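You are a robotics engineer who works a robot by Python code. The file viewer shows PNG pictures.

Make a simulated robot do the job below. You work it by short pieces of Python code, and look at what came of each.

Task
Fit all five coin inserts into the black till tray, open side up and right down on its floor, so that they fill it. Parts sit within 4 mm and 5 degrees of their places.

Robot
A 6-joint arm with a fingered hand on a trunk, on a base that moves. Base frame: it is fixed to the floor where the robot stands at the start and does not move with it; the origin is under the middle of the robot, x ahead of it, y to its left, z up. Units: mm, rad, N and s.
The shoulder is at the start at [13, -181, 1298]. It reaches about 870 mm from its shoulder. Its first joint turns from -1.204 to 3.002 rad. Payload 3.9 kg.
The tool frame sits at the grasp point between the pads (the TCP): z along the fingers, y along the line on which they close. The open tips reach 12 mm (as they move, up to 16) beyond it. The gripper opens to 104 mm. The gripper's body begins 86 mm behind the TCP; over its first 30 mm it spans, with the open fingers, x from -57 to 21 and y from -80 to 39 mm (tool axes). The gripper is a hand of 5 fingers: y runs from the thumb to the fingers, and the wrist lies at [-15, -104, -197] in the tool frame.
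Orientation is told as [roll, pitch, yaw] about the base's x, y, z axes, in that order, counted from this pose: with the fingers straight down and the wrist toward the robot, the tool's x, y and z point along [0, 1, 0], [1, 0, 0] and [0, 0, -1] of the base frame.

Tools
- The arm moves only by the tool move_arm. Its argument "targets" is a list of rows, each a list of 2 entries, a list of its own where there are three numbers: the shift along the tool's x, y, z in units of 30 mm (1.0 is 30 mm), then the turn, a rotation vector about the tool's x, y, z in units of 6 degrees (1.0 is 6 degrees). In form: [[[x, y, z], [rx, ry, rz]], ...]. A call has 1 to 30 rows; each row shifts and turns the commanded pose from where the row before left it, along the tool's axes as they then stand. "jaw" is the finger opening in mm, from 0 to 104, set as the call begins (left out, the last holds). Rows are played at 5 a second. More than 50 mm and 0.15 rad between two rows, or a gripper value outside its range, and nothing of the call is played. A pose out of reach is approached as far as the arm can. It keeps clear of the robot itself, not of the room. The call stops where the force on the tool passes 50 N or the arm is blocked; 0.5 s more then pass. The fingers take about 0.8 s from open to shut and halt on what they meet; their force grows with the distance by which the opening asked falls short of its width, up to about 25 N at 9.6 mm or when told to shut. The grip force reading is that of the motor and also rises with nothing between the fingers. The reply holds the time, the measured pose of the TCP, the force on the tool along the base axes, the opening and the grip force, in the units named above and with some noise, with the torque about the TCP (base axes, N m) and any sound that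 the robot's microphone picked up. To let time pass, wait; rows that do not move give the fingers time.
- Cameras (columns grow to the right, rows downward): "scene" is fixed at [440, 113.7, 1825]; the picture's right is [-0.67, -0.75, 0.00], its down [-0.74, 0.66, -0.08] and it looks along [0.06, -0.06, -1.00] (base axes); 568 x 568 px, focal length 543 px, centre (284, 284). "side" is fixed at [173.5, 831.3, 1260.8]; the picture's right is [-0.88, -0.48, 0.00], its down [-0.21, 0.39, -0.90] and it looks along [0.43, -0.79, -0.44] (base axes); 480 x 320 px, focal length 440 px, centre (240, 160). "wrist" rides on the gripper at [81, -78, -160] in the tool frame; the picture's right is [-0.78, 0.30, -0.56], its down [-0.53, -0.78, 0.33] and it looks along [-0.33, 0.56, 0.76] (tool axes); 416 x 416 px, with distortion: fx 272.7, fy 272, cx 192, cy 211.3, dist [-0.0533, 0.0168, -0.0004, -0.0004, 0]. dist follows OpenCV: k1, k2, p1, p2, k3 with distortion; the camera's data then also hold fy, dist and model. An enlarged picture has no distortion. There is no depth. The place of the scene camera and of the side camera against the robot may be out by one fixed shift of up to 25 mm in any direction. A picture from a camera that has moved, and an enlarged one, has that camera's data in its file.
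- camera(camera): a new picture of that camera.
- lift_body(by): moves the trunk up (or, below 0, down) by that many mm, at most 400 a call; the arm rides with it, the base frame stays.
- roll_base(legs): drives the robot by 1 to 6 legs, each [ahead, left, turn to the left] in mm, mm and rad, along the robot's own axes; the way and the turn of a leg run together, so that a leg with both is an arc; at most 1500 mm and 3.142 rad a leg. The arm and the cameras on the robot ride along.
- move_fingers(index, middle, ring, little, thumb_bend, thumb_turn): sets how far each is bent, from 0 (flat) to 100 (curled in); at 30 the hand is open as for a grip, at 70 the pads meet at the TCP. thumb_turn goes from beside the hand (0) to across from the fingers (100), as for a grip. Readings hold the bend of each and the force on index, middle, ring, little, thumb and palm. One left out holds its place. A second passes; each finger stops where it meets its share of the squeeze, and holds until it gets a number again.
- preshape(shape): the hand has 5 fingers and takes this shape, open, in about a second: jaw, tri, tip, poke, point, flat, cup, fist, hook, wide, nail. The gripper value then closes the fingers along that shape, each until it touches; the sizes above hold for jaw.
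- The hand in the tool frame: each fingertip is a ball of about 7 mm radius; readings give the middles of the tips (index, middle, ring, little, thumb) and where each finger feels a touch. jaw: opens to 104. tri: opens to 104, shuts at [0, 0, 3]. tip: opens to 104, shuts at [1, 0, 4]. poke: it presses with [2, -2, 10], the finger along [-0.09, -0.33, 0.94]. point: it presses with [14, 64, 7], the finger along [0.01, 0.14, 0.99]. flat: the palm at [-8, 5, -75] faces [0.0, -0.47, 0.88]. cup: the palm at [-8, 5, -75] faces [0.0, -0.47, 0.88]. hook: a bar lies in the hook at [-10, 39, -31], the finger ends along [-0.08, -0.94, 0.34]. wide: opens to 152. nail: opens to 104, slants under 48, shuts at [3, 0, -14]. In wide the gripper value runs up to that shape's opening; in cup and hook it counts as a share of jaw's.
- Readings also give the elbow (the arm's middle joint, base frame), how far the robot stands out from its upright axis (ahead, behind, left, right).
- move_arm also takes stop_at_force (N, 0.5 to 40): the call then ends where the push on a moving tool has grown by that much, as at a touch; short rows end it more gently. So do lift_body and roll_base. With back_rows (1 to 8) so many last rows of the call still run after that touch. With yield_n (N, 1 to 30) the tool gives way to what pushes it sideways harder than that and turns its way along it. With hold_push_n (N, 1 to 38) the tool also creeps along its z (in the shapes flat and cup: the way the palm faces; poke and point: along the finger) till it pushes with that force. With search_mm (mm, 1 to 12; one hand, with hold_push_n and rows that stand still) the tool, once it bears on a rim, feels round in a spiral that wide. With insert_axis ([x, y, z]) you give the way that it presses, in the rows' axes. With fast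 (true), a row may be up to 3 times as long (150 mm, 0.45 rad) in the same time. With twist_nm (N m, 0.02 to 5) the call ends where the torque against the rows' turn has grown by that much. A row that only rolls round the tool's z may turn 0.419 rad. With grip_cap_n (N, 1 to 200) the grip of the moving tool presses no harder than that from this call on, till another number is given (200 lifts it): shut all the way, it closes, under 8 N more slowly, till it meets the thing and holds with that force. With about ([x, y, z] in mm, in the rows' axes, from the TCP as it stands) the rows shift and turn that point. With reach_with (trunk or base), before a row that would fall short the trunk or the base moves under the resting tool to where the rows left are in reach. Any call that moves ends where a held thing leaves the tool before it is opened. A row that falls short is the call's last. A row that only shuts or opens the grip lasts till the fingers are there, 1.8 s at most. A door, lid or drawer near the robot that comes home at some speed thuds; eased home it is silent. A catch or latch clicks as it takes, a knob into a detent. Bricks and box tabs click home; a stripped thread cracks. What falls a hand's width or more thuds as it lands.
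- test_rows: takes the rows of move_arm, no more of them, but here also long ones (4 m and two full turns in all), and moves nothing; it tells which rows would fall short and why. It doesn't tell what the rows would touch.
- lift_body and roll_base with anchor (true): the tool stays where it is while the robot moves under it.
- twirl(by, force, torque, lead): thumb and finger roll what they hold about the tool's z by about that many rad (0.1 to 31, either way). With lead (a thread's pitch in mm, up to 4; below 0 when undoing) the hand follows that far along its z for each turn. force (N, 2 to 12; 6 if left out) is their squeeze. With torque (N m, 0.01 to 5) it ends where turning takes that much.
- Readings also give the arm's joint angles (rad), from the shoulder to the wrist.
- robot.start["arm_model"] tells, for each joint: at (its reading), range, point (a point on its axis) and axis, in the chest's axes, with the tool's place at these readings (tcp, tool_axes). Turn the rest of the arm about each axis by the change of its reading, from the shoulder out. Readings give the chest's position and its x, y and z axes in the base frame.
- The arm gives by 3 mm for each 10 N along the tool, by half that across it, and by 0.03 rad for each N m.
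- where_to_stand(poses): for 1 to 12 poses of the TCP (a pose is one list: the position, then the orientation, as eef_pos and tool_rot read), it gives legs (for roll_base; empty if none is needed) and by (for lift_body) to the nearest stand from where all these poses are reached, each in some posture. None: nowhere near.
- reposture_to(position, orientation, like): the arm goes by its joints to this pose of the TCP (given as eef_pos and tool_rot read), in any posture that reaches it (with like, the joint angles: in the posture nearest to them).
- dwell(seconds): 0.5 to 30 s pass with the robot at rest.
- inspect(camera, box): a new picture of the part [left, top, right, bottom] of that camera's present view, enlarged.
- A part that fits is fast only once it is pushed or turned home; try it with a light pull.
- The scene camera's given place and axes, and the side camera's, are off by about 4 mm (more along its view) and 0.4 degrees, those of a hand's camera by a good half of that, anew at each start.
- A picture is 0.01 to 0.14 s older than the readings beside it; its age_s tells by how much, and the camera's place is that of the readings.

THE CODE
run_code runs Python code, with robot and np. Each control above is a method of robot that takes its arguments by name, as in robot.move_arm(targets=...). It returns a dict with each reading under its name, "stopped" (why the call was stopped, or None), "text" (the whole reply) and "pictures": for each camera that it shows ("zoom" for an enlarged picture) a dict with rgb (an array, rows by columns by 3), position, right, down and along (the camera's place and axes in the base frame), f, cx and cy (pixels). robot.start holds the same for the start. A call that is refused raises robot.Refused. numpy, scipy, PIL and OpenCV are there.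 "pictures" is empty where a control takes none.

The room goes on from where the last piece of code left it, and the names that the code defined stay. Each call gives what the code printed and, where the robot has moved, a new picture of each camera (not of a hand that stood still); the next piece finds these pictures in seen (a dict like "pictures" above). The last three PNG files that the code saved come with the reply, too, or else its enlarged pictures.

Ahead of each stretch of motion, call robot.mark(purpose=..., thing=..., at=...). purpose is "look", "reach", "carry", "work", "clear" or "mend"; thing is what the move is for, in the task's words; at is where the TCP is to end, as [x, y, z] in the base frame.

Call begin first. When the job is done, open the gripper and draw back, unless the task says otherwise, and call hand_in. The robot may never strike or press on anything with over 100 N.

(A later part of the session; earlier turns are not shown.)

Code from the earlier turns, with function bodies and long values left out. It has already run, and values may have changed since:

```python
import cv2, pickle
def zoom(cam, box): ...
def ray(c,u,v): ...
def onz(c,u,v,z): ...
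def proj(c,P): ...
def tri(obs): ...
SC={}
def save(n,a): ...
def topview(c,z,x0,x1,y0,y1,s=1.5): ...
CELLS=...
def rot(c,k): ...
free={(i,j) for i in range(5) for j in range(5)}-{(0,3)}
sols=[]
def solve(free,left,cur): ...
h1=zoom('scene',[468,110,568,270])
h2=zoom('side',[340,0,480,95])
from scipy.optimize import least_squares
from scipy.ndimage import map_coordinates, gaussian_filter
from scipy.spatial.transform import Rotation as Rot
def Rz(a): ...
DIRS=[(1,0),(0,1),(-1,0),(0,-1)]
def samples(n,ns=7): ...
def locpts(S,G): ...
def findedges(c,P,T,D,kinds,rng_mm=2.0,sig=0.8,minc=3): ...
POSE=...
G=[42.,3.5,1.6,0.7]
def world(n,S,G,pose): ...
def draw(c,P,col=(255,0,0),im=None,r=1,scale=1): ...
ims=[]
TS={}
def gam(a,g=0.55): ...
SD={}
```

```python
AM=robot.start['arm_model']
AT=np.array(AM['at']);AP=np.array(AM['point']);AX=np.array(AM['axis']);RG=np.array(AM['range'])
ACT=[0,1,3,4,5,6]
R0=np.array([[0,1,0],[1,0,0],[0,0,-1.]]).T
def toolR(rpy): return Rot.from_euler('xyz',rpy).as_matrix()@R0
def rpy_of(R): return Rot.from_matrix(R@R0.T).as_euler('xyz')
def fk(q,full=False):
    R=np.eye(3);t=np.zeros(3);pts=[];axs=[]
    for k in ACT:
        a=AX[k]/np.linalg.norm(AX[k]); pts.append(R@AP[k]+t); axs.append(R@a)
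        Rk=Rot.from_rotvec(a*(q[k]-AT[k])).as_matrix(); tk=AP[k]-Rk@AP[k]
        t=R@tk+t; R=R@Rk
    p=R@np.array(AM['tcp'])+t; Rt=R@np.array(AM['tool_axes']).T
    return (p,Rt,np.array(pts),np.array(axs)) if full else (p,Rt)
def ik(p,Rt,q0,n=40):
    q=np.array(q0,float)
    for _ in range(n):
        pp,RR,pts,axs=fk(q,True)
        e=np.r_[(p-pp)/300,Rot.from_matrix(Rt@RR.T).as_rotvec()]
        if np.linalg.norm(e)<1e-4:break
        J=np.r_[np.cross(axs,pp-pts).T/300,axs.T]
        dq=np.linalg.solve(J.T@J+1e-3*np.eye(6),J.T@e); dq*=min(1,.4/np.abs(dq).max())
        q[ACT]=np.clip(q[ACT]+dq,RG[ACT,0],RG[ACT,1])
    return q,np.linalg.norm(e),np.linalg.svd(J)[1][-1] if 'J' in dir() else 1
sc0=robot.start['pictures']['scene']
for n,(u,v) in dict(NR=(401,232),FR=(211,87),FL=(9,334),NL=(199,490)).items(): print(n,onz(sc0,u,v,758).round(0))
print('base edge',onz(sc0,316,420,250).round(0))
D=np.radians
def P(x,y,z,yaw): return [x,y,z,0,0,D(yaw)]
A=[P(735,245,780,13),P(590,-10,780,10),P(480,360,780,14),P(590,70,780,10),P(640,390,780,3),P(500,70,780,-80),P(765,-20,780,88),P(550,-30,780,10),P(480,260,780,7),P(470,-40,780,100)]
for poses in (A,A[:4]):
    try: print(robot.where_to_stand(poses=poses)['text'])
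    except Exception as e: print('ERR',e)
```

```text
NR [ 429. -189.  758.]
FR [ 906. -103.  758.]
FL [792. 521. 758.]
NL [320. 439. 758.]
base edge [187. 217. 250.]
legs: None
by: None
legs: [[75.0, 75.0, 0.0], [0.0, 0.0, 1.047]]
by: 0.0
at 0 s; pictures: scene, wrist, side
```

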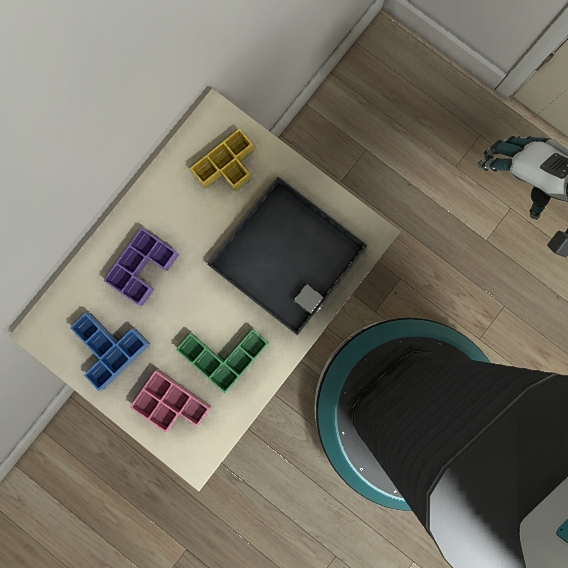

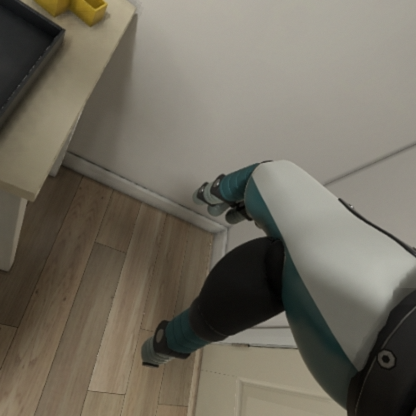

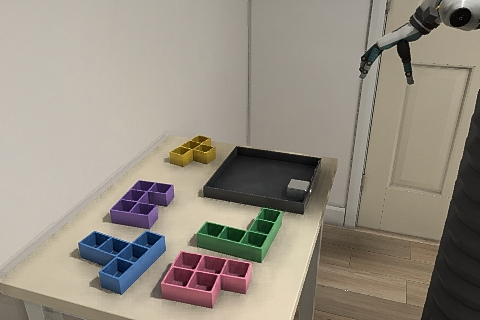

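```python
import time, itertools
TR=np.array([545.5,14.6,np.radians(10.1)])
SOL={n:(v[0],v[1]) for n,v in sols[0].items()}
def target(n,TR=None,p=42.):
    TR=globals()['TR'] if TR is None else TR
    k,o=SOL[n]; xy=TR[:2]+Rz(TR[2])[:2,:2]@(np.array(o)-2)*p
    return np.array([xy[0],xy[1],TR[2]+(k if k<2 else k-4)*np.pi/2])
GOPT=dict(pur=[((-.3,0),0),((-.2,0),90),((-.2,0),-90)],pnk=[((0,.2),0),((.2,.5),90),((.2,.5),-90)],blu=[((.7,0),0),((.7,0),180),((.2,0),90)],
  yel=[((-.5,0),0),((-.2,0),90),((-.5,0),180)],grn=[((.8,-.3),0),((.3,-.8),-90),((.3,-.8),90)])
def gposes(n,g):
    out=[]
    for x,y,a in (POSE[n][[0,1,3]],target(n)):
        xy=np.array([x,y])+Rz(a)[:2,:2]@np.array(g[0])*42
        out.append((xy,a+D(g[1])))
    return out
def chest(st):
    x,y,h,dz=st; R=Rz(h); return np.array([x,y,0])+R@np.array([-26,-5,1296.4+dz]),R
def reach(st,xy,yaw,z,q0=None):
    c,R=chest(st); p=R.T@(np.r_[xy,z]-c); Rt=R.T@toolR([0,0,yaw])
    q,e,s=ik(p,Rt,AT if q0 is None else q0)
    m=np.minimum(q-RG[:,0],RG[:,1]-q)[ACT].min()
    return q,e,s,m
t0=time.time()
for st in [(0,0,0,0),(20,200,D(10),-150),(0,300,D(10),-150),(30,150,D(30),-150),(40,100,D(45),-150),(30,150,D(30),0),(-10,400,D(-10),-150),(30,150,D(30),-250)]:
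    print(st)
    for n in GOPT:
        print('  ',n,end=' ')
        for g in GOPT[n]:
            o=[]
            for xy,a in gposes(n,g):
                q,e,s,m=reach(st,xy,a,780)
                o.append('%4d:%s'%(np.degrees(a),'  --     ' if e>1e-3 else '%.2f/%.2f'%(s,m)))
            print(' '.join(o),end=' | ')
        print()
print(time.time()-t0)
```

```text
(0, 0, 0, 0)
   pur   13:  --        10:0.20/0.07 |  103:  --       100:  --      |  -76:  --       -79:  --      | 
   pnk   13:  --        10:  --      |  103:  --       100:  --      |  -76:  --       -79:  --      | 
   blu    2:  --       -79:  --      |  182:  --       100:0.19/0.06 |   92:  --        10:  --      | 
   yel   -2:  --       -79:  --      |   87:  --        10:  --      |  177:  --       100:  --      | 
   grn    7:  --       100:0.29/0.23 |  -82:  --        10:0.39/0.03 |   97:  --       190:  --      | 
(20, 200, np.float64(0.17453292519943295), -150)
   pur   13:0.23/0.15   10:0.44/0.61 |  103:  --       100:0.13/0.16 |  -76:  --       -79:0.36/0.27 | 
   pnk   13:  --        10:0.43/0.38 |  103:  --       100:0.31/0.08 |  -76:  --       -79:0.38/0.14 | 
   blu    2:  --       -79:0.47/0.07 |  182:  --       100:0.37/0.03 |   92:  --        10:0.33/0.25 | 
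   yel   -2:0.24/0.57  -79:0.48/0.16 |   87:  --        10:0.35/0.55 |  177:  --       100:0.31/0.05 | 
   grn    7:  --       100:0.31/0.16 |  -82:  --        10:0.25/0.43 |   97:  --       190:  --      | 
(0, 300, np.float64(0.17453292519943295), -150)
   pur   13:0.24/0.33   10:0.38/0.73 |  103:  --       100:  --      |  -76:  --       -79:0.32/0.37 | 
   pnk   13:  --        10:0.41/0.60 |  103:0.42/0.03  100:0.21/0.09 |  -76:  --       -79:0.40/0.23 | 
   blu    2:  --       -79:0.50/0.11 |  182:  --       100:0.32/0.09 |   92:0.10/0.22   10:0.29/0.43 | 
   yel   -2:  --       -79:0.44/0.19 |   87:  --        10:0.32/0.71 |  177:  --       100:0.21/0.05 | 
   grn    7:  --       100:  --      |  -82:  --        10:0.19/0.61 |   97:  --       190:  --      | 
(30, 150, np.float64(0.5235987755982988), -150)
   pur   13:0.39/0.42   10:0.21/0.54 |  103:  --       100:0.24/0.37 |  -76:  --       -79:  --      | 
   pnk   13:  --        10:0.29/0.44 |  103:0.43/0.13  100:0.31/0.36 |  -76:  --       -79:  --      | 
   blu    2:0.33/0.06  -79:  --      |  182:  --       100:  --      |   92:0.26/0.31   10:0.23/0.20 | 
   yel   -2:0.36/0.76  -79:  --      |   87:  --        10:  --      |  177:  --       100:0.18/0.71 | 
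   grn    7:  --       100:  --      |  -82:  --        10:  --      |   97:0.30/0.12  190:  --      | 
(40, 100, np.float64(0.7853981633974483), -150)
   pur   13:0.43/0.64   10:  --      |  103:0.13/0.44  100:  --      |  -76:  --       -79:  --      | 
   pnk   13:  --        10:0.13/0.28 |  103:0.42/0.24  100:0.11/0.61 |  -76:  --       -79:  --      | 
   blu    2:0.37/0.24  -79:  --      |  182:  --       100:  --      |   92:0.34/0.51   10:0.16/0.09 | 
   yel   -2:0.19/0.86  -79:  --      |   87:0.12/0.51   10:  --      |  177:  --       100:  --      | 
   grn    7:0.36/0.01  100:  --      |  -82:  --        10:  --      |   97:0.25/0.30  190:  --      | 
(30, 150, np.float64(0.5235987755982988), 0)
   pur   13:0.18/0.42   10:0.41/0.90 |  103:  --       100:0.16/0.50 |  -76:  --       -79:0.34/0.39 | 
   pnk   13:  --        10:0.44/0.64 |  103:0.36/0.19  100:0.30/0.53 |  -76:  --       -79:0.36/0.31 | 
   blu    2:0.05/0.14  -79:0.48/0.23 |  182:  --       100:0.36/0.65 |   92:  --        10:0.41/0.50 | 
   yel   -2:0.26/0.82  -79:0.44/0.26 |   87:  --        10:0.41/0.72 |  177:  --       100:0.29/0.63 | 
   grn    7:0.36/0.02  100:  --      |  -82:0.35/0.02   10:0.30/0.60 |   97:0.44/0.45  190:  --      | 
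(-10, 400, np.float64(-0.17453292519943295), -150)
   pur   13:  --        10:0.12/0.56 |  103:  --       100:  --      |  -76:  --       -79:  --      | 
   pnk   13:  --        10:0.38/0.46 |  103:  --       100:  --      |  -76:  --       -79:0.24/0.20 | 
   blu    2:  --       -79:0.43/0.22 |  182:  --       100:0.12/0.04 |   92:  --        10:0.44/0.51 | 
   yel   -2:  --       -79:0.30/0.36 |   87:  --        10:0.35/0.67 |  177:  --       100:  --      | 
   grn    7:  --       100:  --      |  -82:  --        10:0.35/0.67 |   97:  --       190:  --      | 
(30, 150, np.float64(0.5235987755982988), -250)
   pur   13:0.42/0.42   10:  --      |  103:  --       100:0.22/0.28 |  -76:  --       -79:  --      | 
   pnk   13:  --        10:0.19/0.21 |  103:  --       100:0.27/0.26 |  -76:  --       -79:  --      | 
   blu    2:0.37/0.03  -79:  --      |  182:  --       100:0.04/0.34 |   92:0.31/0.30   10:0.14/0.03 | 
   yel   -2:0.32/0.51  -79:  --      |   87:  --        10:  --      |  177:  --       100:0.03/0.63 | 
   grn    7:  --       100:  --      |  -82:  --        10:  --      |   97:  --       190:  --      | 
4.524959087371826
at 0 s; pictures: none, as the robot has not moved
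```

```python
AXn=AX/np.maximum(np.linalg.norm(AX,axis=1),1e-9)[:,None]
def skew(a): return np.array([[0,-a[2],a[1]],[a[2],0,-a[0]],[-a[1],a[0],0]])
def fkb(q):
    N=len(q);R=np.tile(np.eye(3),(N,1,1));t=np.zeros((N,3));pts=[];axs=[]
    for k in ACT:
        pts.append(R@AP[k]+t);axs.append(R@AXn[k]);K=skew(AXn[k]);a=(q[:,k]-AT[k])[:,None,None]
        Rk=np.eye(3)+np.sin(a)*K+(1-np.cos(a))*(K@K);tk=AP[k]-Rk@AP[k]
        t=np.einsum('nij,nj->ni',R,tk)+t;R=R@Rk
    return R@np.array(AM['tcp'])+t,R@np.array(AM['tool_axes']).T,np.stack(pts,1),np.stack(axs,1)
def ikb(p,Rt,q0=None,n=30):
    q=np.tile(AT,(len(p),1)) if q0 is None else q0.copy()
    for _ in range(n):
        pp,RR,pts,axs=fkb(q)
        e=np.c_[(p-pp)/300,Rot.from_matrix(Rt@RR.transpose(0,2,1)).as_rotvec()]
        J=np.concatenate([np.cross(axs,pp[:,None]-pts)/300,axs],2).transpose(0,2,1)
        JT=J.transpose(0,2,1)
        dq=np.linalg.solve(JT@J+1e-3*np.eye(6),JT@e[...,None])[...,0];dq*=np.minimum(1,.4/(np.abs(dq).max(1)+1e-9))[:,None]
        q[:,ACT]=np.clip(q[:,ACT]+dq,RG[ACT,0],RG[ACT,1])
    s=np.linalg.svd(J,compute_uv=False)[:,-1]
    m=np.minimum(q-RG[:,0],RG[:,1]-q)[:,ACT].min(1)
    return q,np.linalg.norm(e,axis=1),s,m
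nrm=np.array([np.cos(D(9.85)),np.sin(D(9.85))]);tng=np.array([-nrm[1],nrm[0]])
ST=[]
for d in (335,385):
  for l in np.arange(0,451,50):
    for h in np.arange(0,71,10):
      for dz in (40,0,-50,-100):
        xy=nrm*(390-d)+tng*l; ST.append((xy[0],xy[1],D(h),dz))
ST=np.array(ST)
CH=[chest(s) for s in ST];CC=np.array([c[0] for c in CH]);CR=np.array([c[1] for c in CH])
def score(xy,yaw,z):
    p=np.einsum('nji,nj->ni',CR,np.r_[xy,z]-CC);Rt=CR.transpose(0,2,1)@toolR([0,0,yaw])
    q,e,s,m=ikb(p,Rt); return np.where(e<2e-3,np.minimum(s*1.5,m),-e)
t0=time.time()
GOPT['grn'].append(((.8,-.3),180)); GOPT['blu'].append(((.2,0),-90))
SCO={}
for n in GOPT:
    for gi,g in enumerate(GOPT[n]):
        SCO[n,gi]=np.min([score(xy,a,z) for xy,a in gposes(n,g) for z in (780,835)],0)
print(time.time()-t0)
best=np.min([np.max([SCO[n,gi] for gi in range(len(GOPT[n]))],0) for n in GOPT],0)
for i in np.argsort(-best)[:15]:
    print(ST[i,:2].round(0),np.degrees(ST[i,2]).round(0),ST[i,3],best[i].round(2),{n:[float(SCO[n,gi][i].round(2)) for gi in range(len(GOPT[n]))] for n in GOPT})
```

```text
16.5354483127594
[ 29. 157.] 50.0 40.0 0.12 {'pur': [0.12, -0.75, -0.17], 'pnk': [0.18, -0.5, 0.07], 'blu': [-0.02, -0.42, 0.24, -0.86], 'yel': [0.12, -1.75, -1.44], 'grn': [-0.81, -0.95, 0.25, -0.22]}
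[ 29. 157.] 40.0 40.0 0.07 {'pur': [0.31, -0.64, -0.27], 'pnk': [0.02, 0.38, -0.01], 'blu': [0.07, -0.48, -0.07, -0.64], 'yel': [0.13, -0.52, -3.73], 'grn': [-0.61, 0.08, -0.03, -0.23]}
[ 20. 206.] 40.0 0.0 0.05 {'pur': [0.08, -0.76, -0.16], 'pnk': [0.07, -0.38, 0.06], 'blu': [-0.05, -0.52, 0.27, -0.71], 'yel': [0.07, -1.7, -2.77], 'grn': [-0.67, -0.39, 0.05, -0.45]}
[ 20. 206.] 40.0 40.0 0.05 {'pur': [0.31, -1.1, -0.2], 'pnk': [0.11, 0.35, 0.09], 'blu': [0.08, -0.44, 0.07, -0.91], 'yel': [0.18, -1.64, -2.4], 'grn': [-0.61, -0.37, 0.05, -0.28]}
[-21. 149.] 50.0 40.0 0.02 {'pur': [0.15, -1.0, -0.31], 'pnk': [0.28, -0.6, -0.02], 'blu': [0.02, -0.56, -0.11, -0.94], 'yel': [0.15, -1.82, -1.73], 'grn': [-1.01, -0.57, 0.17, -0.14]}
[ 37. 108.] 50.0 40.0 0.02 {'pur': [0.28, -0.72, -0.24], 'pnk': [0.1, 0.38, -0.03], 'blu': [-0.04, -0.46, 0.02, -0.87], 'yel': [0.04, -1.33, -1.43], 'grn': [-0.53, -0.25, 0.2, -0.19]}
[ 20. 206.] 30.0 40.0 0.02 {'pur': [0.13, -0.35, -0.31], 'pnk': [-0.09, 0.3, -0.09], 'blu': [0.11, -0.52, -0.1, -0.36], 'yel': [0.02, -0.54, -0.69], 'grn': [-1.0, 0.1, -0.99, -0.2]}
[  3. 305.] 20.0 -100.0 0.01 {'pur': [0.38, -1.07, -0.15], 'pnk': [-0.24, 0.01, -0.32], 'blu': [-0.07, -0.33, 0.16, -0.36], 'yel': [0.04, -0.58, -0.56], 'grn': [0.21, -0.72, -0.63, -0.92]}
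[ 11. 256.] 20.0 -100.0 -0.0 {'pur': [0.43, -0.25, -0.18], 'pnk': [-0.55, 0.04, -0.48], 'blu': [-0.05, -0.78, 0.26, -0.72], 'yel': [0.01, -0.48, -0.47], 'grn': [-0.0, -0.59, -0.75, -0.85]}
[-29. 198.] 30.0 -50.0 -0.01 {'pur': [0.16, -0.92, -0.32], 'pnk': [-0.05, 0.3, -0.03], 'blu': [-0.01, -0.54, -0.1, -0.92], 'yel': [0.07, -0.51, -0.65], 'grn': [0.18, -0.29, -0.48, -0.42]}
[46. 59.] 60.0 40.0 -0.02 {'pur': [0.13, -1.03, -0.19], 'pnk': [0.2, -0.35, -0.08], 'blu': [-0.16, -0.46, 0.17, -0.85], 'yel': [-0.02, -1.51, -0.5], 'grn': [-0.35, -0.9, 0.19, -0.11]}
[ 29. 157.] 30.0 0.0 -0.02 {'pur': [0.28, -0.28, -0.29], 'pnk': [-0.37, 0.18, -0.27], 'blu': [0.09, -0.52, -0.07, -0.56], 'yel': [0.11, -0.39, -0.51], 'grn': [-0.59, -0.02, -0.77, -0.31]}
[ 37. 108.] 40.0 0.0 -0.02 {'pur': [0.39, -0.49, -0.26], 'pnk': [-0.19, 0.27, -0.05], 'blu': [-0.03, -0.48, -0.02, -0.49], 'yel': [-0.01, -0.29, -1.41], 'grn': [-0.46, -0.02, -0.16, -0.32]}
[ 29. 157.] 40.0 0.0 -0.02 {'pur': [0.27, -0.72, -0.21], 'pnk': [-0.04, 0.38, 0.02], 'blu': [-0.05, -0.43, 0.2, -0.72], 'yel': [0.01, -1.32, -3.05], 'grn': [-0.46, -0.18, -0.02, -0.41]}
[-38. 247.] 30.0 -100.0 -0.03 {'pur': [0.14, -1.08, -0.2], 'pnk': [0.05, -0.42, 0.02], 'blu': [-0.18, -0.4, 0.04, -0.8], 'yel': [-0.03, -0.8, -1.56], 'grn': [-0.01, -0.97, -0.57, -0.74]}
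at 0 s; pictures: none, as the robot has not moved
```

```python
import matplotlib
ok_mpl=True
```

```text
Traceback (most recent call last):
  File "code11", line 1, in <module>
    import matplotlib
ModuleNotFoundError: No module named 'matplotlib'
at 0 s; pictures: none, as the robot has not moved
```

```python
xs=np.arange(900,99,-25);ys=np.arange(400,-701,-25)
Y,X=np.meshgrid(ys,xs)
rows=[]
for dz in (50,-30,-120):
    row=[]
    for yaw in (-80,-45,-10,25,60,95):
        m_=[]
        for z in (780,835):
            p=np.c_[X.ravel()+26,Y.ravel()+5,np.full(X.size,z-1296.4-dz)]
            q,e,s,m=ikb(p,np.tile(toolR([0,0,D(yaw)]),(len(p),1,1)))
            m_.append((np.where((e<2e-3)&(q[:,5]<0),m,-1),s))
        m=np.minimum(m_[0][0],m_[1][0]).reshape(X.shape); s=np.minimum(m_[0][1],m_[1][1]).reshape(X.shape)
        im=np.zeros(X.shape+(3,),np.uint8)
        im[m>0]=(120,60,0); im[(m>0.12)]=(200,200,0); im[(m>0.12)&(s>.12)]=(0,200,0)
        im=cv2.resize(im,None,fx=7,fy=7,interpolation=cv2.INTER_NEAREST)
        for x in (200,400,600,800): r=int((900-x)/25*7+3); im[r]=(90,90,255); cv2.putText(im,str(x),(0,r),0,.35,(255,255,255))
        for y in (200,0,-200,-400,-600): r=int((400-y)/25*7+3); im[:,r]=(90,90,255); cv2.putText(im,str(y),(r,228),0,.35,(255,255,255))
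        cv2.putText(im,f'dz{dz} yaw{yaw}',(5,12),0,.45,(255,255,255)); im[:,-1]=255; im[-1]=255
        row.append(im)
    rows.append(np.hstack(row))
save('a.png',np.vstack(rows))
```

```text
at 0 s; pictures: a.png
```

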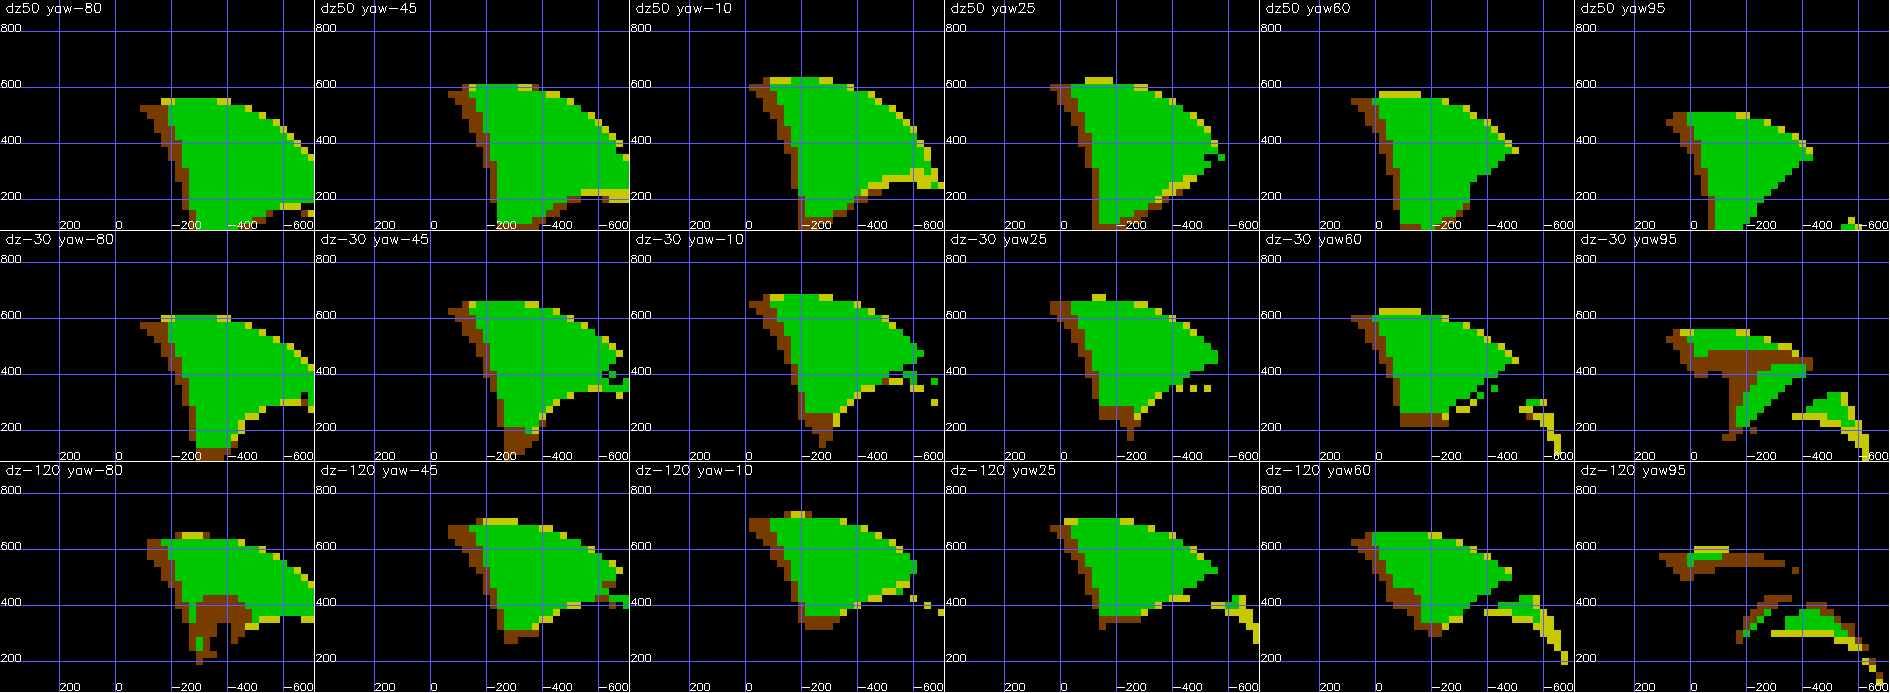

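```python
def rect(c,pose,z,x0,x1,y0,y1,s=4):
    xs=np.arange(x1,x0,-1/s); ys=np.arange(y1,y0,-1/s)
    Y,X=np.meshgrid(ys,xs)
    Pw=np.c_[X.ravel(),Y.ravel(),np.zeros(X.size)]@Rz(pose[2]).T+[pose[0],pose[1],z]
    uv=(proj(c,Pw)-.5).astype(np.float32)
    return cv2.remap(c['rgb'],uv[:,0].reshape(X.shape),uv[:,1].reshape(X.shape),cv2.INTER_CUBIC),xs,ys
np.set_printoptions(linewidth=200,suppress=True)
def prof(c,box,axis,z=785.5):
    im,xs,ys=rect(c,TR,z,*box,s=4); g=im.mean(2).mean(axis); co=xs if axis==1 else ys
    d=np.gradient(gaussian_filter(g,.8)); pk=[(round(float(co[i]+(co[1]-co[0])*0.5*(abs(d[i-1])-abs(d[i+1]))/(abs(d[i-1])-2*abs(d[i])+abs(d[i+1]))),2),round(float(d[i]),1)) for i in range(1,len(d)-1) if abs(d[i])>abs(d[i-1]) and abs(d[i])>=abs(d[i+1]) and abs(d[i])>.7]
    return pk
print('far L',prof(TS['FL'],(92,116,60,90),1)); print('far R',prof(TS['FR'],(92,116,-90,-60),1))
print('near L',prof(TS['NL'],(-116,-92,70,95),1)); print('near R',prof(TS['NR'],(-116,-92,-90,-60),1))
print('left F',prof(TS['FL'],(60,90,92,116),0)); print('left N',prof(TS['NL'],(-90,-60,92,116),0))
print('right F',prof(TS['FR'],(60,90,-116,-92),0)); print('right N',prof(TS['NR'],(-90,-60,-116,-92),0))
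print('lock x',prof(TS['NL'],(-116,-55,32,52),1)); print('lock y',prof(TS['NL'],(-95,-75,12,72),0))
ims=[gam(rect(TS[k],TR,785.5,*b,s=12)[0]) for k,b in dict(FL=(80,115,80,115),FR=(80,115,-115,-80),NL=(-115,-80,80,115),NR=(-115,-80,-115,-80)).items()]
save('a.png',np.vstack([np.hstack(ims[:2]),np.hstack(ims[2:])]))
# side camera: corners top/bottom
def sd(k,x,y): return (SD[k],(x%720)/1.5,(y%480)/1.5)
for k,t,b in [('pur',(405,333),(414,427)),('grn',(1233,338),(1230,440)),('blu',(340,844),(356,953)),('pnk',(1116,820),(1118,930)),('tFL',(101,763),(106,861)),('tNL',(1190,823),(1183,925))]:
    c,u,v=sd(k,*t); Pt=onz(c,u,v,788 if k[0]!='t' else 786); c,u,v=sd(k,*b)
    r=least_squares(lambda h:(proj(c,Pt-[0,0,h[0]])[0]-[u,v]),[30.]); print(k,r.x.round(1),r.fun.round(1))
```

```text
far L [(114.74, -2.6), (113.08, -2.7), (111.84, -2.8), (107.92, -3.7), (106.71, 2.7), (104.16, 3.6), (103.42, -6.4), (102.05, -1.4), (100.89, -2.1), (98.07, 1.5)]
far R [(115.03, -2.4), (113.34, -2.6), (112.12, -2.4), (108.13, -3.3), (103.87, -3.2), (102.55, -0.8), (101.89, 1.8), (101.05, -3.5), (98.21, 1.0), (93.93, 0.8)]
near L [(-96.75, -1.9), (-101.09, -1.1), (-102.66, -1.4), (-103.97, -1.6), (-108.43, 17.5), (-109.13, -8.1), (-110.65, 9.4), (-113.88, 14.0)]
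near R [(-97.08, -0.8), (-100.93, -1.4), (-102.51, -1.9), (-103.85, -1.9), (-107.49, -3.1), (-108.33, 16.8), (-109.06, -9.0), (-110.69, 5.7), (-113.77, 3.9), (-114.83, 1.9)]
left F [(115.76, -1.2), (114.43, -1.3), (110.9, -0.7), (109.68, -24.9), (108.78, 1.3), (106.32, -7.1), (104.65, -7.9), (102.64, 2.4), (100.05, 1.1)]
left N [(115.52, -1.0), (114.23, -1.2), (112.13, -0.7), (109.56, -23.7), (108.74, 2.1), (106.28, -8.6), (104.53, -7.7), (103.38, 2.2), (101.96, 2.9), (100.02, 1.2), (98.7, 0.7)]
right F [(-96.33, -0.8), (-97.81, -0.8), (-101.97, -1.9), (-103.32, 1.1), (-105.18, 3.5), (-106.02, -1.3), (-106.7, 0.9), (-108.31, 4.3), (-111.45, 6.8), (-112.59, 3.5), (-113.89, 1.7)]
right N [(-96.6, -0.8), (-97.97, -0.9), (-102.22, -4.0), (-103.12, 1.4), (-105.39, 3.8), (-106.22, -1.4), (-106.84, 1.2), (-108.5, 4.6), (-111.68, 9.1), (-112.78, 3.2), (-114.28, 1.5)]
lock x [(-59.22, -1.4), (-60.85, -1.5), (-62.14, -1.7), (-65.95, -3.0), (-66.78, 18.7), (-68.38, 12.0), (-106.27, -1.6), (-106.97, 19.2), (-107.58, -41.4), (-108.96, -13.2), (-110.56, 10.4), (-113.9, 28.1), (-114.91, 1.2)]
lock y [(70.01, -0.8), (68.37, -0.9), (67.05, -0.9), (63.26, -1.0), (61.46, 5.1), (59.81, 15.7), (21.75, -13.4), (20.33, -18.4), (19.43, 3.0), (17.77, 1.0), (15.71, 1.1), (14.31, 1.0), (12.73, 0.9)]
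pur [31.] [ 0.9 -0.1]
grn [31.4] [0.2 0. ]
blu [31.7] [ 0.7 -0.1]
pnk [31.4] [ 1.4 -0.1]
tFL [27.6] [-0.6  0. ]
tNL [27.4] [-0.4 -0. ]
at 0 s; pictures: a.png
```

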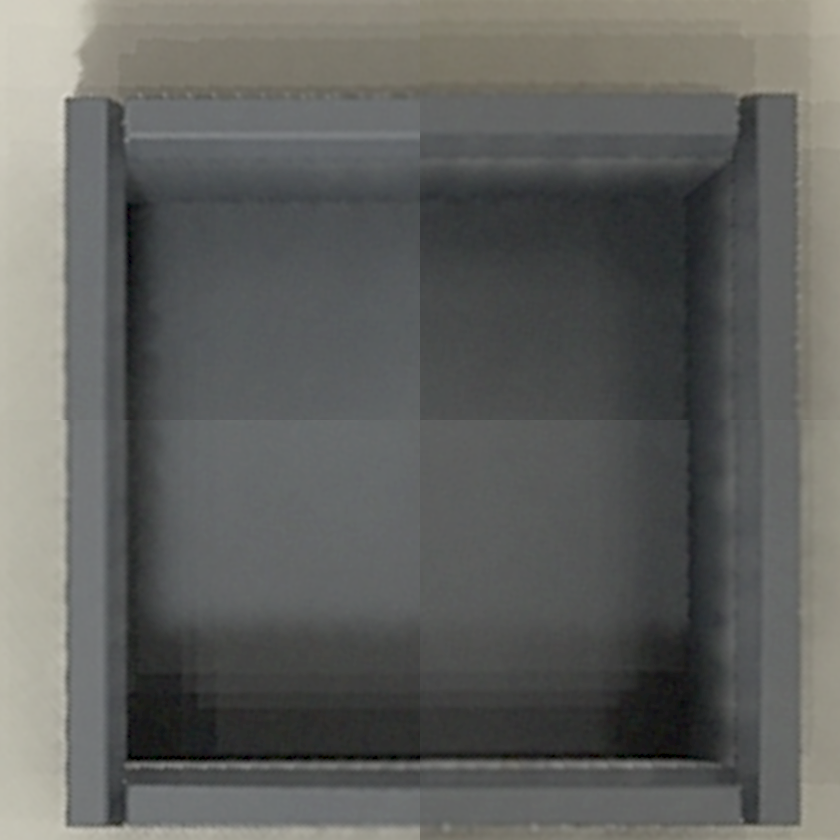

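```python
TR=np.r_[TR[:2]+Rz(TR[2])[:2,:2]@[-3.4,-0.95],TR[2]+0.0012]
print(TR)
ST=[]
for d in (335,370):
  for l in np.arange(0,501,40):
    for h in np.arange(0,71,6):
      for dz in (40,0,-50):
        xy=nrm*(390-d)+tng*l; ST.append((xy[0],xy[1],D(h),dz))
ST=np.array(ST)
CH=[chest(s) for s in ST];CC=np.array([c[0] for c in CH]);CR=np.array([c[1] for c in CH])
def score(xy,yaw,z):
    p=np.einsum('nji,nj->ni',CR,np.r_[xy,z]-CC);Rt=CR.transpose(0,2,1)@toolR([0,0,yaw])
    q,e,s,m=ikb(p,Rt); return np.where((e<2e-3)&(q[:,5]<0),np.minimum(s*1.5,m),-1)
SCO={};SC2={}
for n in GOPT:
    for gi,g in enumerate(GOPT[n]):
        SC2[n,gi]=[np.min([score(xy,a,z) for z in (780,835)],0) for xy,a in gposes(n,g)]
        SCO[n,gi]=np.min(SC2[n,gi],0)
        i=np.argsort(-SCO[n,gi])[:3]
        print(n,g,(SCO[n,gi]>.15).sum(),[(ST[k,:2].round(0).tolist(),np.degrees(ST[k,2]).round(0).item(),ST[k,3].item(),SCO[n,gi][k].round(2).item()) for k in i])
# same place and height, only turning
import collections
grp=collections.defaultdict(list)
for i,s in enumerate(ST): grp[(round(s[0]),round(s[1]),s[3])].append(i)
out=[]
for k,idx in grp.items():
    b={}
    for n in GOPT:
        c=[(SCO[n,gi][i],gi,np.degrees(ST[i,2])) for gi in range(len(GOPT[n])) for i in idx]; b[n]=max(c)
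    out.append((min(v[0] for v in b.values()),k,{n:(round(float(v[0]),2),v[1],round(float(v[2]))) for n,v in b.items()}))
for o in sorted(out,key=lambda o:-o[0])[:10]: print(o)
```

```text
[542.31928758  13.06847511   0.17747825]
pur ((-0.3, 0), 0) 107 [([13.0, 246.0], 24.0, -50.0, 0.41), ([41.0, 88.0], 36.0, -50.0, 0.4), ([27.0, 167.0], 30.0, -50.0, 0.4)]
pur ((-0.2, 0), 90) 0 [([54.0, 9.0], 0.0, 40.0, -1.0), ([54.0, 9.0], 0.0, 0.0, -1.0), ([54.0, 9.0], 0.0, -50.0, -1.0)]
pur ((-0.2, 0), -90) 0 [([-1.0, 325.0], 42.0, -50.0, 0.1), ([20.0, 206.0], 48.0, -50.0, 0.0), ([-62.0, 476.0], 36.0, -50.0, -1.0)]
pnk ((0, 0.2), 0) 134 [([-56.0, 437.0], 18.0, -50.0, 0.4), ([-28.0, 482.0], 12.0, -50.0, 0.4), ([-49.0, 398.0], 24.0, 0.0, 0.39)]
pnk ((0.2, 0.5), 90) 115 [([20.0, 3.0], 54.0, 0.0, 0.42), ([13.0, 43.0], 54.0, 40.0, 0.42), ([47.0, 49.0], 54.0, 40.0, 0.41)]
pnk ((0.2, 0.5), -90) 49 [([-49.0, 398.0], 30.0, 40.0, 0.28), ([-14.0, 404.0], 30.0, 40.0, 0.25), ([-56.0, 437.0], 24.0, 0.0, 0.25)]
blu ((0.7, 0), 0) 135 [([-28.0, 482.0], 24.0, 40.0, 0.43), ([-28.0, 482.0], 18.0, 0.0, 0.42), ([-21.0, 443.0], 30.0, 40.0, 0.42)]
blu ((0.7, 0), 180) 0 [([54.0, 9.0], 0.0, 40.0, -1.0), ([54.0, 9.0], 0.0, 0.0, -1.0), ([54.0, 9.0], 0.0, -50.0, -1.0)]
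blu ((0.2, 0), 90) 52 [([41.0, 88.0], 54.0, 0.0, 0.3), ([47.0, 49.0], 60.0, 0.0, 0.3), ([34.0, 128.0], 48.0, 0.0, 0.3)]
blu ((0.2, 0), -90) 1 [([-1.0, 325.0], 54.0, 40.0, 0.16), ([-7.0, 364.0], 54.0, 40.0, 0.15), ([-7.0, 364.0], 48.0, 40.0, 0.13)]
yel ((-0.5, 0), 0) 38 [([20.0, 206.0], 48.0, 40.0, 0.22), ([20.0, 206.0], 54.0, 40.0, 0.22), ([54.0, 9.0], 30.0, 40.0, 0.22)]
yel ((-0.2, 0), 90) 0 [([54.0, 9.0], 0.0, 40.0, -1.0), ([54.0, 9.0], 0.0, 0.0, -1.0), ([54.0, 9.0], 0.0, -50.0, -1.0)]
yel ((-0.5, 0), 180) 0 [([54.0, 9.0], 0.0, 40.0, -1.0), ([54.0, 9.0], 0.0, 0.0, -1.0), ([54.0, 9.0], 0.0, -50.0, -1.0)]
grn ((0.8, -0.3), 0) 9 [([-1.0, 325.0], 18.0, -50.0, 0.27), ([-28.0, 279.0], 24.0, -50.0, 0.27), ([-35.0, 319.0], 24.0, -50.0, 0.24)]
grn ((0.3, -0.8), -90) 38 [([-42.0, 358.0], 18.0, 40.0, 0.27), ([-14.0, 404.0], 18.0, 40.0, 0.26), ([-49.0, 398.0], 12.0, 0.0, 0.25)]
grn ((0.3, -0.8), 90) 25 [([20.0, 3.0], 60.0, 40.0, 0.26), ([-1.0, 122.0], 54.0, 40.0, 0.26), ([41.0, 88.0], 54.0, 40.0, 0.26)]
grn ((0.8, -0.3), 180) 0 [([54.0, 9.0], 0.0, 40.0, -1.0), ([54.0, 9.0], 0.0, 0.0, -1.0), ([54.0, 9.0], 0.0, -50.0, -1.0)]
(np.float64(0.2204247281263294), (20, 206, np.float64(40.0)), {'pur': (0.3, 0, 36), 'pnk': (0.35, 1, 36), 'blu': (0.26, 2, 48), 'yel': (0.22, 0, 48), 'grn': (0.22, 2, 48)})
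(np.float64(0.21127965629318468), (41, 88, np.float64(40.0)), {'pur': (0.34, 0, 48), 'pnk': (0.39, 1, 48), 'blu': (0.26, 2, 60), 'yel': (0.21, 0, 30), 'grn': (0.26, 2, 54)})
(np.float64(0.20325758290815665), (27, 167, np.float64(40.0)), {'pur': (0.34, 0, 42), 'pnk': (0.4, 1, 42), 'blu': (0.24, 2, 54), 'yel': (0.2, 0, 54), 'grn': (0.24, 2, 48)})
(np.float64(0.20242015212165101), (34, 128, np.float64(40.0)), {'pur': (0.3, 0, 42), 'pnk': (0.38, 1, 48), 'blu': (0.25, 2, 54), 'yel': (0.21, 0, 30), 'grn': (0.2, 2, 54)})
(np.float64(0.19820088292349305), (47, 49, np.float64(40.0)), {'pur': (0.35, 0, 54), 'pnk': (0.41, 1, 54), 'blu': (0.26, 2, 66), 'yel': (0.21, 0, 30), 'grn': (0.2, 2, 60)})
(np.float64(0.19269414931305673), (47, 49, np.float64(0.0)), {'pur': (0.34, 0, 48), 'pnk': (0.31, 1, 48), 'blu': (0.3, 2, 60), 'yel': (0.19, 0, 24), 'grn': (0.2, 2, 54)})
(np.float64(0.18662563608865063), (34, 128, np.float64(0.0)), {'pur': (0.35, 0, 36), 'pnk': (0.35, 1, 42), 'blu': (0.3, 2, 48), 'yel': (0.19, 0, 18), 'grn': (0.2, 2, 48)})
(np.float64(0.15873930772878597), (13, 246, np.float64(0.0)), {'pur': (0.37, 0, 30), 'pnk': (0.33, 1, 30), 'blu': (0.21, 2, 36), 'yel': (0.16, 0, 30), 'grn': (0.16, 2, 42)})
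(np.float64(0.14740053961866678), (-15, 200, np.float64(40.0)), {'pur': (0.15, 0, 48), 'pnk': (0.32, 0, 48), 'blu': (0.22, 0, 60), 'yel': (0.15, 0, 54), 'grn': (0.15, 2, 54)})
(np.float64(0.14637169954038876), (13, 43, np.float64(0.0)), {'pur': (0.2, 0, 48), 'pnk': (0.37, 1, 48), 'blu': (0.21, 2, 66), 'yel': (0.15, 0, 30), 'grn': (0.17, 2, 54)})
at 0 s; pictures: none, as the robot has not moved
```

```python
GOPT=dict(pur=[((-.5,0),0)],pnk=[((.5,.2),0),((.1,.5),90),((.1,.5),-90)],blu=[((.5,0),0),((.8,.5),90),((.1,-.5),90)],
  yel=[((-.5,0),0)],grn=[((.5,-.1),0),((.5,-.8),0),((.1,-.5),-90),((.1,-.5),90),((.8,-.5),90),((.8,-.5),-90)])
ST=[]
for d in (330,350):
  for l in np.arange(140,421,20):
    for h in np.arange(20,57,3):
      for dz in (40,0):
        xy=nrm*(390-d)+tng*l; ST.append((xy[0],xy[1],D(h),dz))
ST=np.array(ST)
CH=[chest(s) for s in ST];CC=np.array([c[0] for c in CH]);CR=np.array([c[1] for c in CH])
SCO={};SC2={}
for n in GOPT:
    for gi,g in enumerate(GOPT[n]):
        SC2[n,gi]=[np.min([score(xy,a,z) for z in (778,830)],0) for xy,a in gposes(n,g)]
        SCO[n,gi]=np.min(SC2[n,gi],0)
B={n:np.max([SCO[n,gi] for gi in range(len(GOPT[n]))],0) for n in GOPT}
def show(best,k=8):
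  for i in np.argsort(-best)[:k]:
    print(ST[i,:2].round(0),np.degrees(ST[i,2]).round(0),ST[i,3],best[i].round(2),{n:[float(SCO[n,gi][i].round(2)) for gi in range(len(GOPT[n]))] for n in GOPT})
show(np.min(list(B.values()),0)); print()
show(np.min([B['pur'],SCO['pnk',1],SCO['blu',0],B['grn']],0)); print()
show(np.min([B['pur'],B['pnk'],SCO['blu',0],B['grn']],0)); print()
show(np.min([B['pur'],SCO['pnk',1],SCO['blu',0],B['yel']],0))
```

```text
[  9. 184.] 47.0 40.0 0.17 {'pur': [0.17], 'pnk': [0.26, -1.0, 0.13], 'blu': [0.04, -1.0, 0.2], 'yel': [0.18], 'grn': [-1.0, -1.0, -1.0, 0.23, 0.21, -1.0]}
[ 28. 188.] 44.0 40.0 0.16 {'pur': [0.22], 'pnk': [0.17, -1.0, 0.11], 'blu': [0.05, -1.0, 0.28], 'yel': [0.16], 'grn': [-1.0, -1.0, -1.0, 0.2, 0.17, -1.0]}
[ 25. 207.] 41.0 40.0 0.15 {'pur': [0.26], 'pnk': [0.16, -1.0, 0.09], 'blu': [0.08, -1.0, 0.25], 'yel': [0.19], 'grn': [-1.0, -1.0, -1.0, 0.15, 0.12, -1.0]}
[ 12. 164.] 47.0 40.0 0.15 {'pur': [0.23], 'pnk': [0.22, -1.0, 0.12], 'blu': [0.03, -1.0, 0.16], 'yel': [0.15], 'grn': [-1.0, -1.0, -1.0, 0.22, 0.18, -1.0]}
[ 21. 227.] 41.0 40.0 0.14 {'pur': [0.21], 'pnk': [0.2, -1.0, 0.11], 'blu': [0.09, -1.0, 0.27], 'yel': [0.22], 'grn': [-1.0, -1.0, -1.0, 0.11, 0.14, -1.0]}
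[ 28. 188.] 35.0 40.0 0.14 {'pur': [0.33], 'pnk': [0.03, 0.34, -1.0], 'blu': [0.14, -1.0, -1.0], 'yel': [0.2], 'grn': [-1.0, -1.0, 0.09, -1.0, -1.0, 0.14]}
[ 12. 164.] 50.0 40.0 0.13 {'pur': [0.13], 'pnk': [0.27, -1.0, 0.1], 'blu': [0.01, -1.0, 0.23], 'yel': [0.16], 'grn': [-1.0, -1.0, -1.0, 0.25, 0.27, -1.0]}
[ 32. 168.] 47.0 40.0 0.13 {'pur': [0.18], 'pnk': [0.18, -1.0, 0.09], 'blu': [0.02, -1.0, 0.3], 'yel': [0.13], 'grn': [-1.0, -1.0, -1.0, 0.26, 0.22, -1.0]}

[ 18. 247.] 29.0 40.0 0.16 {'pur': [0.26], 'pnk': [0.05, 0.29, -1.0], 'blu': [0.21, -1.0, -1.0], 'yel': [-1.0], 'grn': [-1.0, -1.0, 0.09, -1.0, -1.0, 0.16]}
[ 11. 286.] 26.0 40.0 0.16 {'pur': [0.19], 'pnk': [0.09, 0.16, -1.0], 'blu': [0.23, -1.0, -1.0], 'yel': [-1.0], 'grn': [-1.0, -1.0, 0.12, -1.0, -1.0, 0.17]}
[ 15. 266.] 26.0 40.0 0.15 {'pur': [0.19], 'pnk': [0.05, 0.22, -1.0], 'blu': [0.2, -1.0, -1.0], 'yel': [-1.0], 'grn': [-1.0, -1.0, 0.11, -1.0, -1.0, 0.15]}
[  5. 204.] 35.0 40.0 0.15 {'pur': [0.21], 'pnk': [0.1, 0.32, 0.04], 'blu': [0.15, -1.0, -1.0], 'yel': [-1.0], 'grn': [-1.0, -1.0, 0.07, -1.0, -1.0, 0.15]}
[ -8. 283.] 23.0 0.0 0.14 {'pur': [0.15], 'pnk': [0.04, 0.16, -1.0], 'blu': [0.19, -1.0, -1.0], 'yel': [-1.0], 'grn': [-1.0, -1.0, 0.08, -1.0, -1.0, 0.14]}
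[  2. 224.] 32.0 40.0 0.14 {'pur': [0.14], 'pnk': [0.09, 0.27, 0.03], 'blu': [0.18, -1.0, -1.0], 'yel': [-1.0], 'grn': [-1.0, -1.0, 0.11, -1.0, -1.0, 0.18]}
[ 28. 188.] 35.0 40.0 0.14 {'pur': [0.33], 'pnk': [0.03, 0.34, -1.0], 'blu': [0.14, -1.0, -1.0], 'yel': [0.2], 'grn': [-1.0, -1.0, 0.09, -1.0, -1.0, 0.14]}
[ 21. 227.] 32.0 40.0 0.14 {'pur': [0.31], 'pnk': [0.06, 0.34, -1.0], 'blu': [0.17, -1.0, -1.0], 'yel': [0.08], 'grn': [-1.0, -1.0, 0.05, -1.0, -1.0, 0.14]}

[ 18. 247.] 29.0 40.0 0.16 {'pur': [0.26], 'pnk': [0.05, 0.29, -1.0], 'blu': [0.21, -1.0, -1.0], 'yel': [-1.0], 'grn': [-1.0, -1.0, 0.09, -1.0, -1.0, 0.16]}
[ 11. 286.] 26.0 40.0 0.16 {'pur': [0.19], 'pnk': [0.09, 0.16, -1.0], 'blu': [0.23, -1.0, -1.0], 'yel': [-1.0], 'grn': [-1.0, -1.0, 0.12, -1.0, -1.0, 0.17]}
[ 15. 266.] 26.0 40.0 0.15 {'pur': [0.19], 'pnk': [0.05, 0.22, -1.0], 'blu': [0.2, -1.0, -1.0], 'yel': [-1.0], 'grn': [-1.0, -1.0, 0.11, -1.0, -1.0, 0.15]}
[  1. 345.] 29.0 0.0 0.15 {'pur': [0.25], 'pnk': [0.28, -1.0, 0.1], 'blu': [0.15, -1.0, -1.0], 'yel': [-1.0], 'grn': [0.19, -1.0, -1.0, -1.0, -1.0, -1.0]}
[  5. 204.] 35.0 40.0 0.15 {'pur': [0.21], 'pnk': [0.1, 0.32, 0.04], 'blu': [0.15, -1.0, -1.0], 'yel': [-1.0], 'grn': [-1.0, -1.0, 0.07, -1.0, -1.0, 0.15]}
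[  1. 345.] 32.0 0.0 0.14 {'pur': [0.16], 'pnk': [-1.0, -1.0, 0.14], 'blu': [0.15, -1.0, -1.0], 'yel': [-1.0], 'grn': [0.18, 0.11, -1.0, -1.0, -1.0, -1.0]}
[-19. 342.] 32.0 0.0 0.14 {'pur': [0.23], 'pnk': [0.35, -1.0, 0.17], 'blu': [0.16, -1.0, -1.0], 'yel': [-1.0], 'grn': [0.14, -1.0, -1.0, -1.0, -1.0, -1.0]}
[ -8. 283.] 23.0 0.0 0.14 {'pur': [0.15], 'pnk': [0.04, 0.16, -1.0], 'blu': [0.19, -1.0, -1.0], 'yel': [-1.0], 'grn': [-1.0, -1.0, 0.08, -1.0, -1.0, 0.14]}

[ 28. 188.] 32.0 40.0 0.17 {'pur': [0.27], 'pnk': [-1.0, 0.28, -1.0], 'blu': [0.17, -1.0, -1.0], 'yel': [0.22], 'grn': [-1.0, -1.0, 0.05, -1.0, -1.0, 0.1]}
[ 25. 207.] 32.0 40.0 0.17 {'pur': [0.29], 'pnk': [0.02, 0.32, -1.0], 'blu': [0.17, -1.0, -1.0], 'yel': [0.17], 'grn': [-1.0, -1.0, 0.09, -1.0, -1.0, 0.13]}
[ 21. 227.] 35.0 40.0 0.14 {'pur': [0.36], 'pnk': [0.1, 0.35, 0.03], 'blu': [0.14, -1.0, 0.12], 'yel': [0.16], 'grn': [-1.0, -1.0, -1.0, -1.0, -1.0, 0.04]}
[ 32. 168.] 35.0 40.0 0.14 {'pur': [0.3], 'pnk': [0.0, 0.29, -1.0], 'blu': [0.14, -1.0, -1.0], 'yel': [0.18], 'grn': [-1.0, -1.0, 0.06, -1.0, -1.0, 0.11]}
[ 25. 207.] 35.0 40.0 0.14 {'pur': [0.35], 'pnk': [0.06, 0.37, 0.01], 'blu': [0.14, -1.0, 0.05], 'yel': [0.21], 'grn': [-1.0, -1.0, -1.0, -1.0, -1.0, 0.12]}
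[ 28. 188.] 35.0 40.0 0.14 {'pur': [0.33], 'pnk': [0.03, 0.34, -1.0], 'blu': [0.14, -1.0, -1.0], 'yel': [0.2], 'grn': [-1.0, -1.0, 0.09, -1.0, -1.0, 0.14]}
[ 18. 247.] 26.0 0.0 0.13 {'pur': [0.37], 'pnk': [-1.0, 0.29, -1.0], 'blu': [0.13, -1.0, 0.12], 'yel': [0.14], 'grn': [-1.0, -1.0, -1.0, -1.0, -1.0, -1.0]}
[ 21. 227.] 26.0 0.0 0.12 {'pur': [0.36], 'pnk': [-1.0, 0.25, -1.0], 'blu': [0.12, -1.0, 0.06], 'yel': [0.19], 'grn': [-1.0, -1.0, -1.0, -1.0, -1.0, 0.06]}
at 0 s; pictures: none, as the robot has not moved
```

```python
G=[42.,3.45,1.45,0.55]
SM={n:samples(n,5) for n in CELLS}
CAL=dict(scene=np.zeros(7),side=np.zeros(7),wrist=np.zeros(7))
def corr(c,typ,cal=None):
    k=(CAL if cal is None else cal)[typ]
    Rc=np.c_[c['right'],c['down'],c['along']]; U,_,Vt=np.linalg.svd(Rc); Rc=U@Vt
    R=Rc@Rot.from_rotvec(k[3:6]).as_matrix(); o=dict(c)
    o.update(position=c['position']+Rc@k[:3],right=R[:,0],down=R[:,1],along=R[:,2],f=c['f']*(1+k[6]))
    if 'fy' in c:o['fy']=c['fy']*(1+k[6])
    return o
DIM=dict(p=42.,H=31.5,ztab=756.5,Ht=27.5,Wt=110.5)
def piece_model(n,dim,cam_local=None):
    S=SM[n]; P,T,Dn=locpts(S,[dim['p']]+G[1:]); K=S[:,5].copy()
    return P,T,Dn,K
def tray_model(dim,cam_local):
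    P=[];T=[];Dn=[];K=[]
    for d in DIRS:
        d=np.array([d[0],d[1],0.]);t=np.array([-d[1],d[0],0])
        facing=(cam_local@d)>110.5
        for s in np.linspace(-100,100,21):
            P.append(d*dim['Wt']+t*s+[0,0,0 if facing else dim['Ht']]);T.append(t);Dn.append(d);K.append(3 if facing else -1)
    return np.array(P),np.array(T),np.array(Dn),np.array(K)
def place(P,pose,z): return P@Rz(pose[2]).T+[pose[0],pose[1],z]
OBJ={n:np.array(POSE[n])[[0,1,3]] for n in CELLS}; OBJ['tray']=TR.copy()
def objpts(o,dim,pose,camloc):
    if o=='tray':
        P,T,Dn,K=tray_model(dim,camloc); z=dim['ztab']
    else:
        P,T,Dn,K=piece_model(o[:3],dim); z=dim['ztab']+dim['H']+(dim.get('fl',3) if len(o)>3 else 0)
    R=Rz(pose[2]); return place(P,pose,z),T@R.T,Dn@R.T,K
def measure(view,rg):
    c=corr(view['c'],view['t']); view['obs']=[]
    for o in view['objs']:
        pose=OBJ[o]; camloc=Rz(pose[2]).T@(c['position']-[pose[0],pose[1],0])
        P,T,Dn,K=objpts(o,DIM,pose,camloc)
        e,nn,ok,sc,st=findedges(c,P,T,Dn,np.where(K==3,-1,K),rg)
        if o!='tray':
            ok&=K<2
        else: ok&=K<0
        if 'mask' in view:
            uv=np.clip(e.astype(int),0,np.array(view['mask'].shape[::-1])-1); ok&=~view['mask'][uv[:,1],uv[:,0]]
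        if ok.sum()>3: view['obs'].append((o,camloc,e,nn,ok))
def overlay(view,scale=1):
    c=corr(view['c'],view['t']); im=None
    for o in view['objs']:
        pose=OBJ[o]; camloc=Rz(pose[2]).T@(c['position']-[pose[0],pose[1],0])
        im=draw(c,objpts(o,DIM,pose,camloc)[0],im=im,scale=scale)
    return im
W0=zoom('wrist',[0,0,140,140])
VW0=dict(c=W0,t='wrist',objs=['yel','tray'])
VIEWS=[dict(c=SC[n],t='scene',objs=[n]) for n in CELLS]+[dict(c=TS[k],t='scene',objs=['tray']) for k in TS]+[dict(c=SD[n],t='side',objs=[n]) for n in CELLS]+[dict(c=SD[k],t='side',objs=['tray']) for k in SD if k[0]=='t']
save('a.png',overlay(VW0,2))
save('b.png',np.vstack([np.hstack([overlay(v) for v in VIEWS[9:12]]),np.hstack([overlay(v) for v in VIEWS[12:15]])]))
hs=zoom('side',[345,30,435,90]); hc=zoom('scene',[472,130,568,226])
def tcpR(r): return np.array(r['eef_pos']),toolR(r['tool_rot'])
def tips(r): p,R=tcpR(r); return np.array(r['fingertips'])@R.T+p
save('c.png',np.hstack([draw(hc,tips(robot.start),r=3),cv2.resize(draw(hs,tips(robot.start),r=2),(852,568))]))
```

```text
at 0 s; pictures: a.png, b.png, c.png
```

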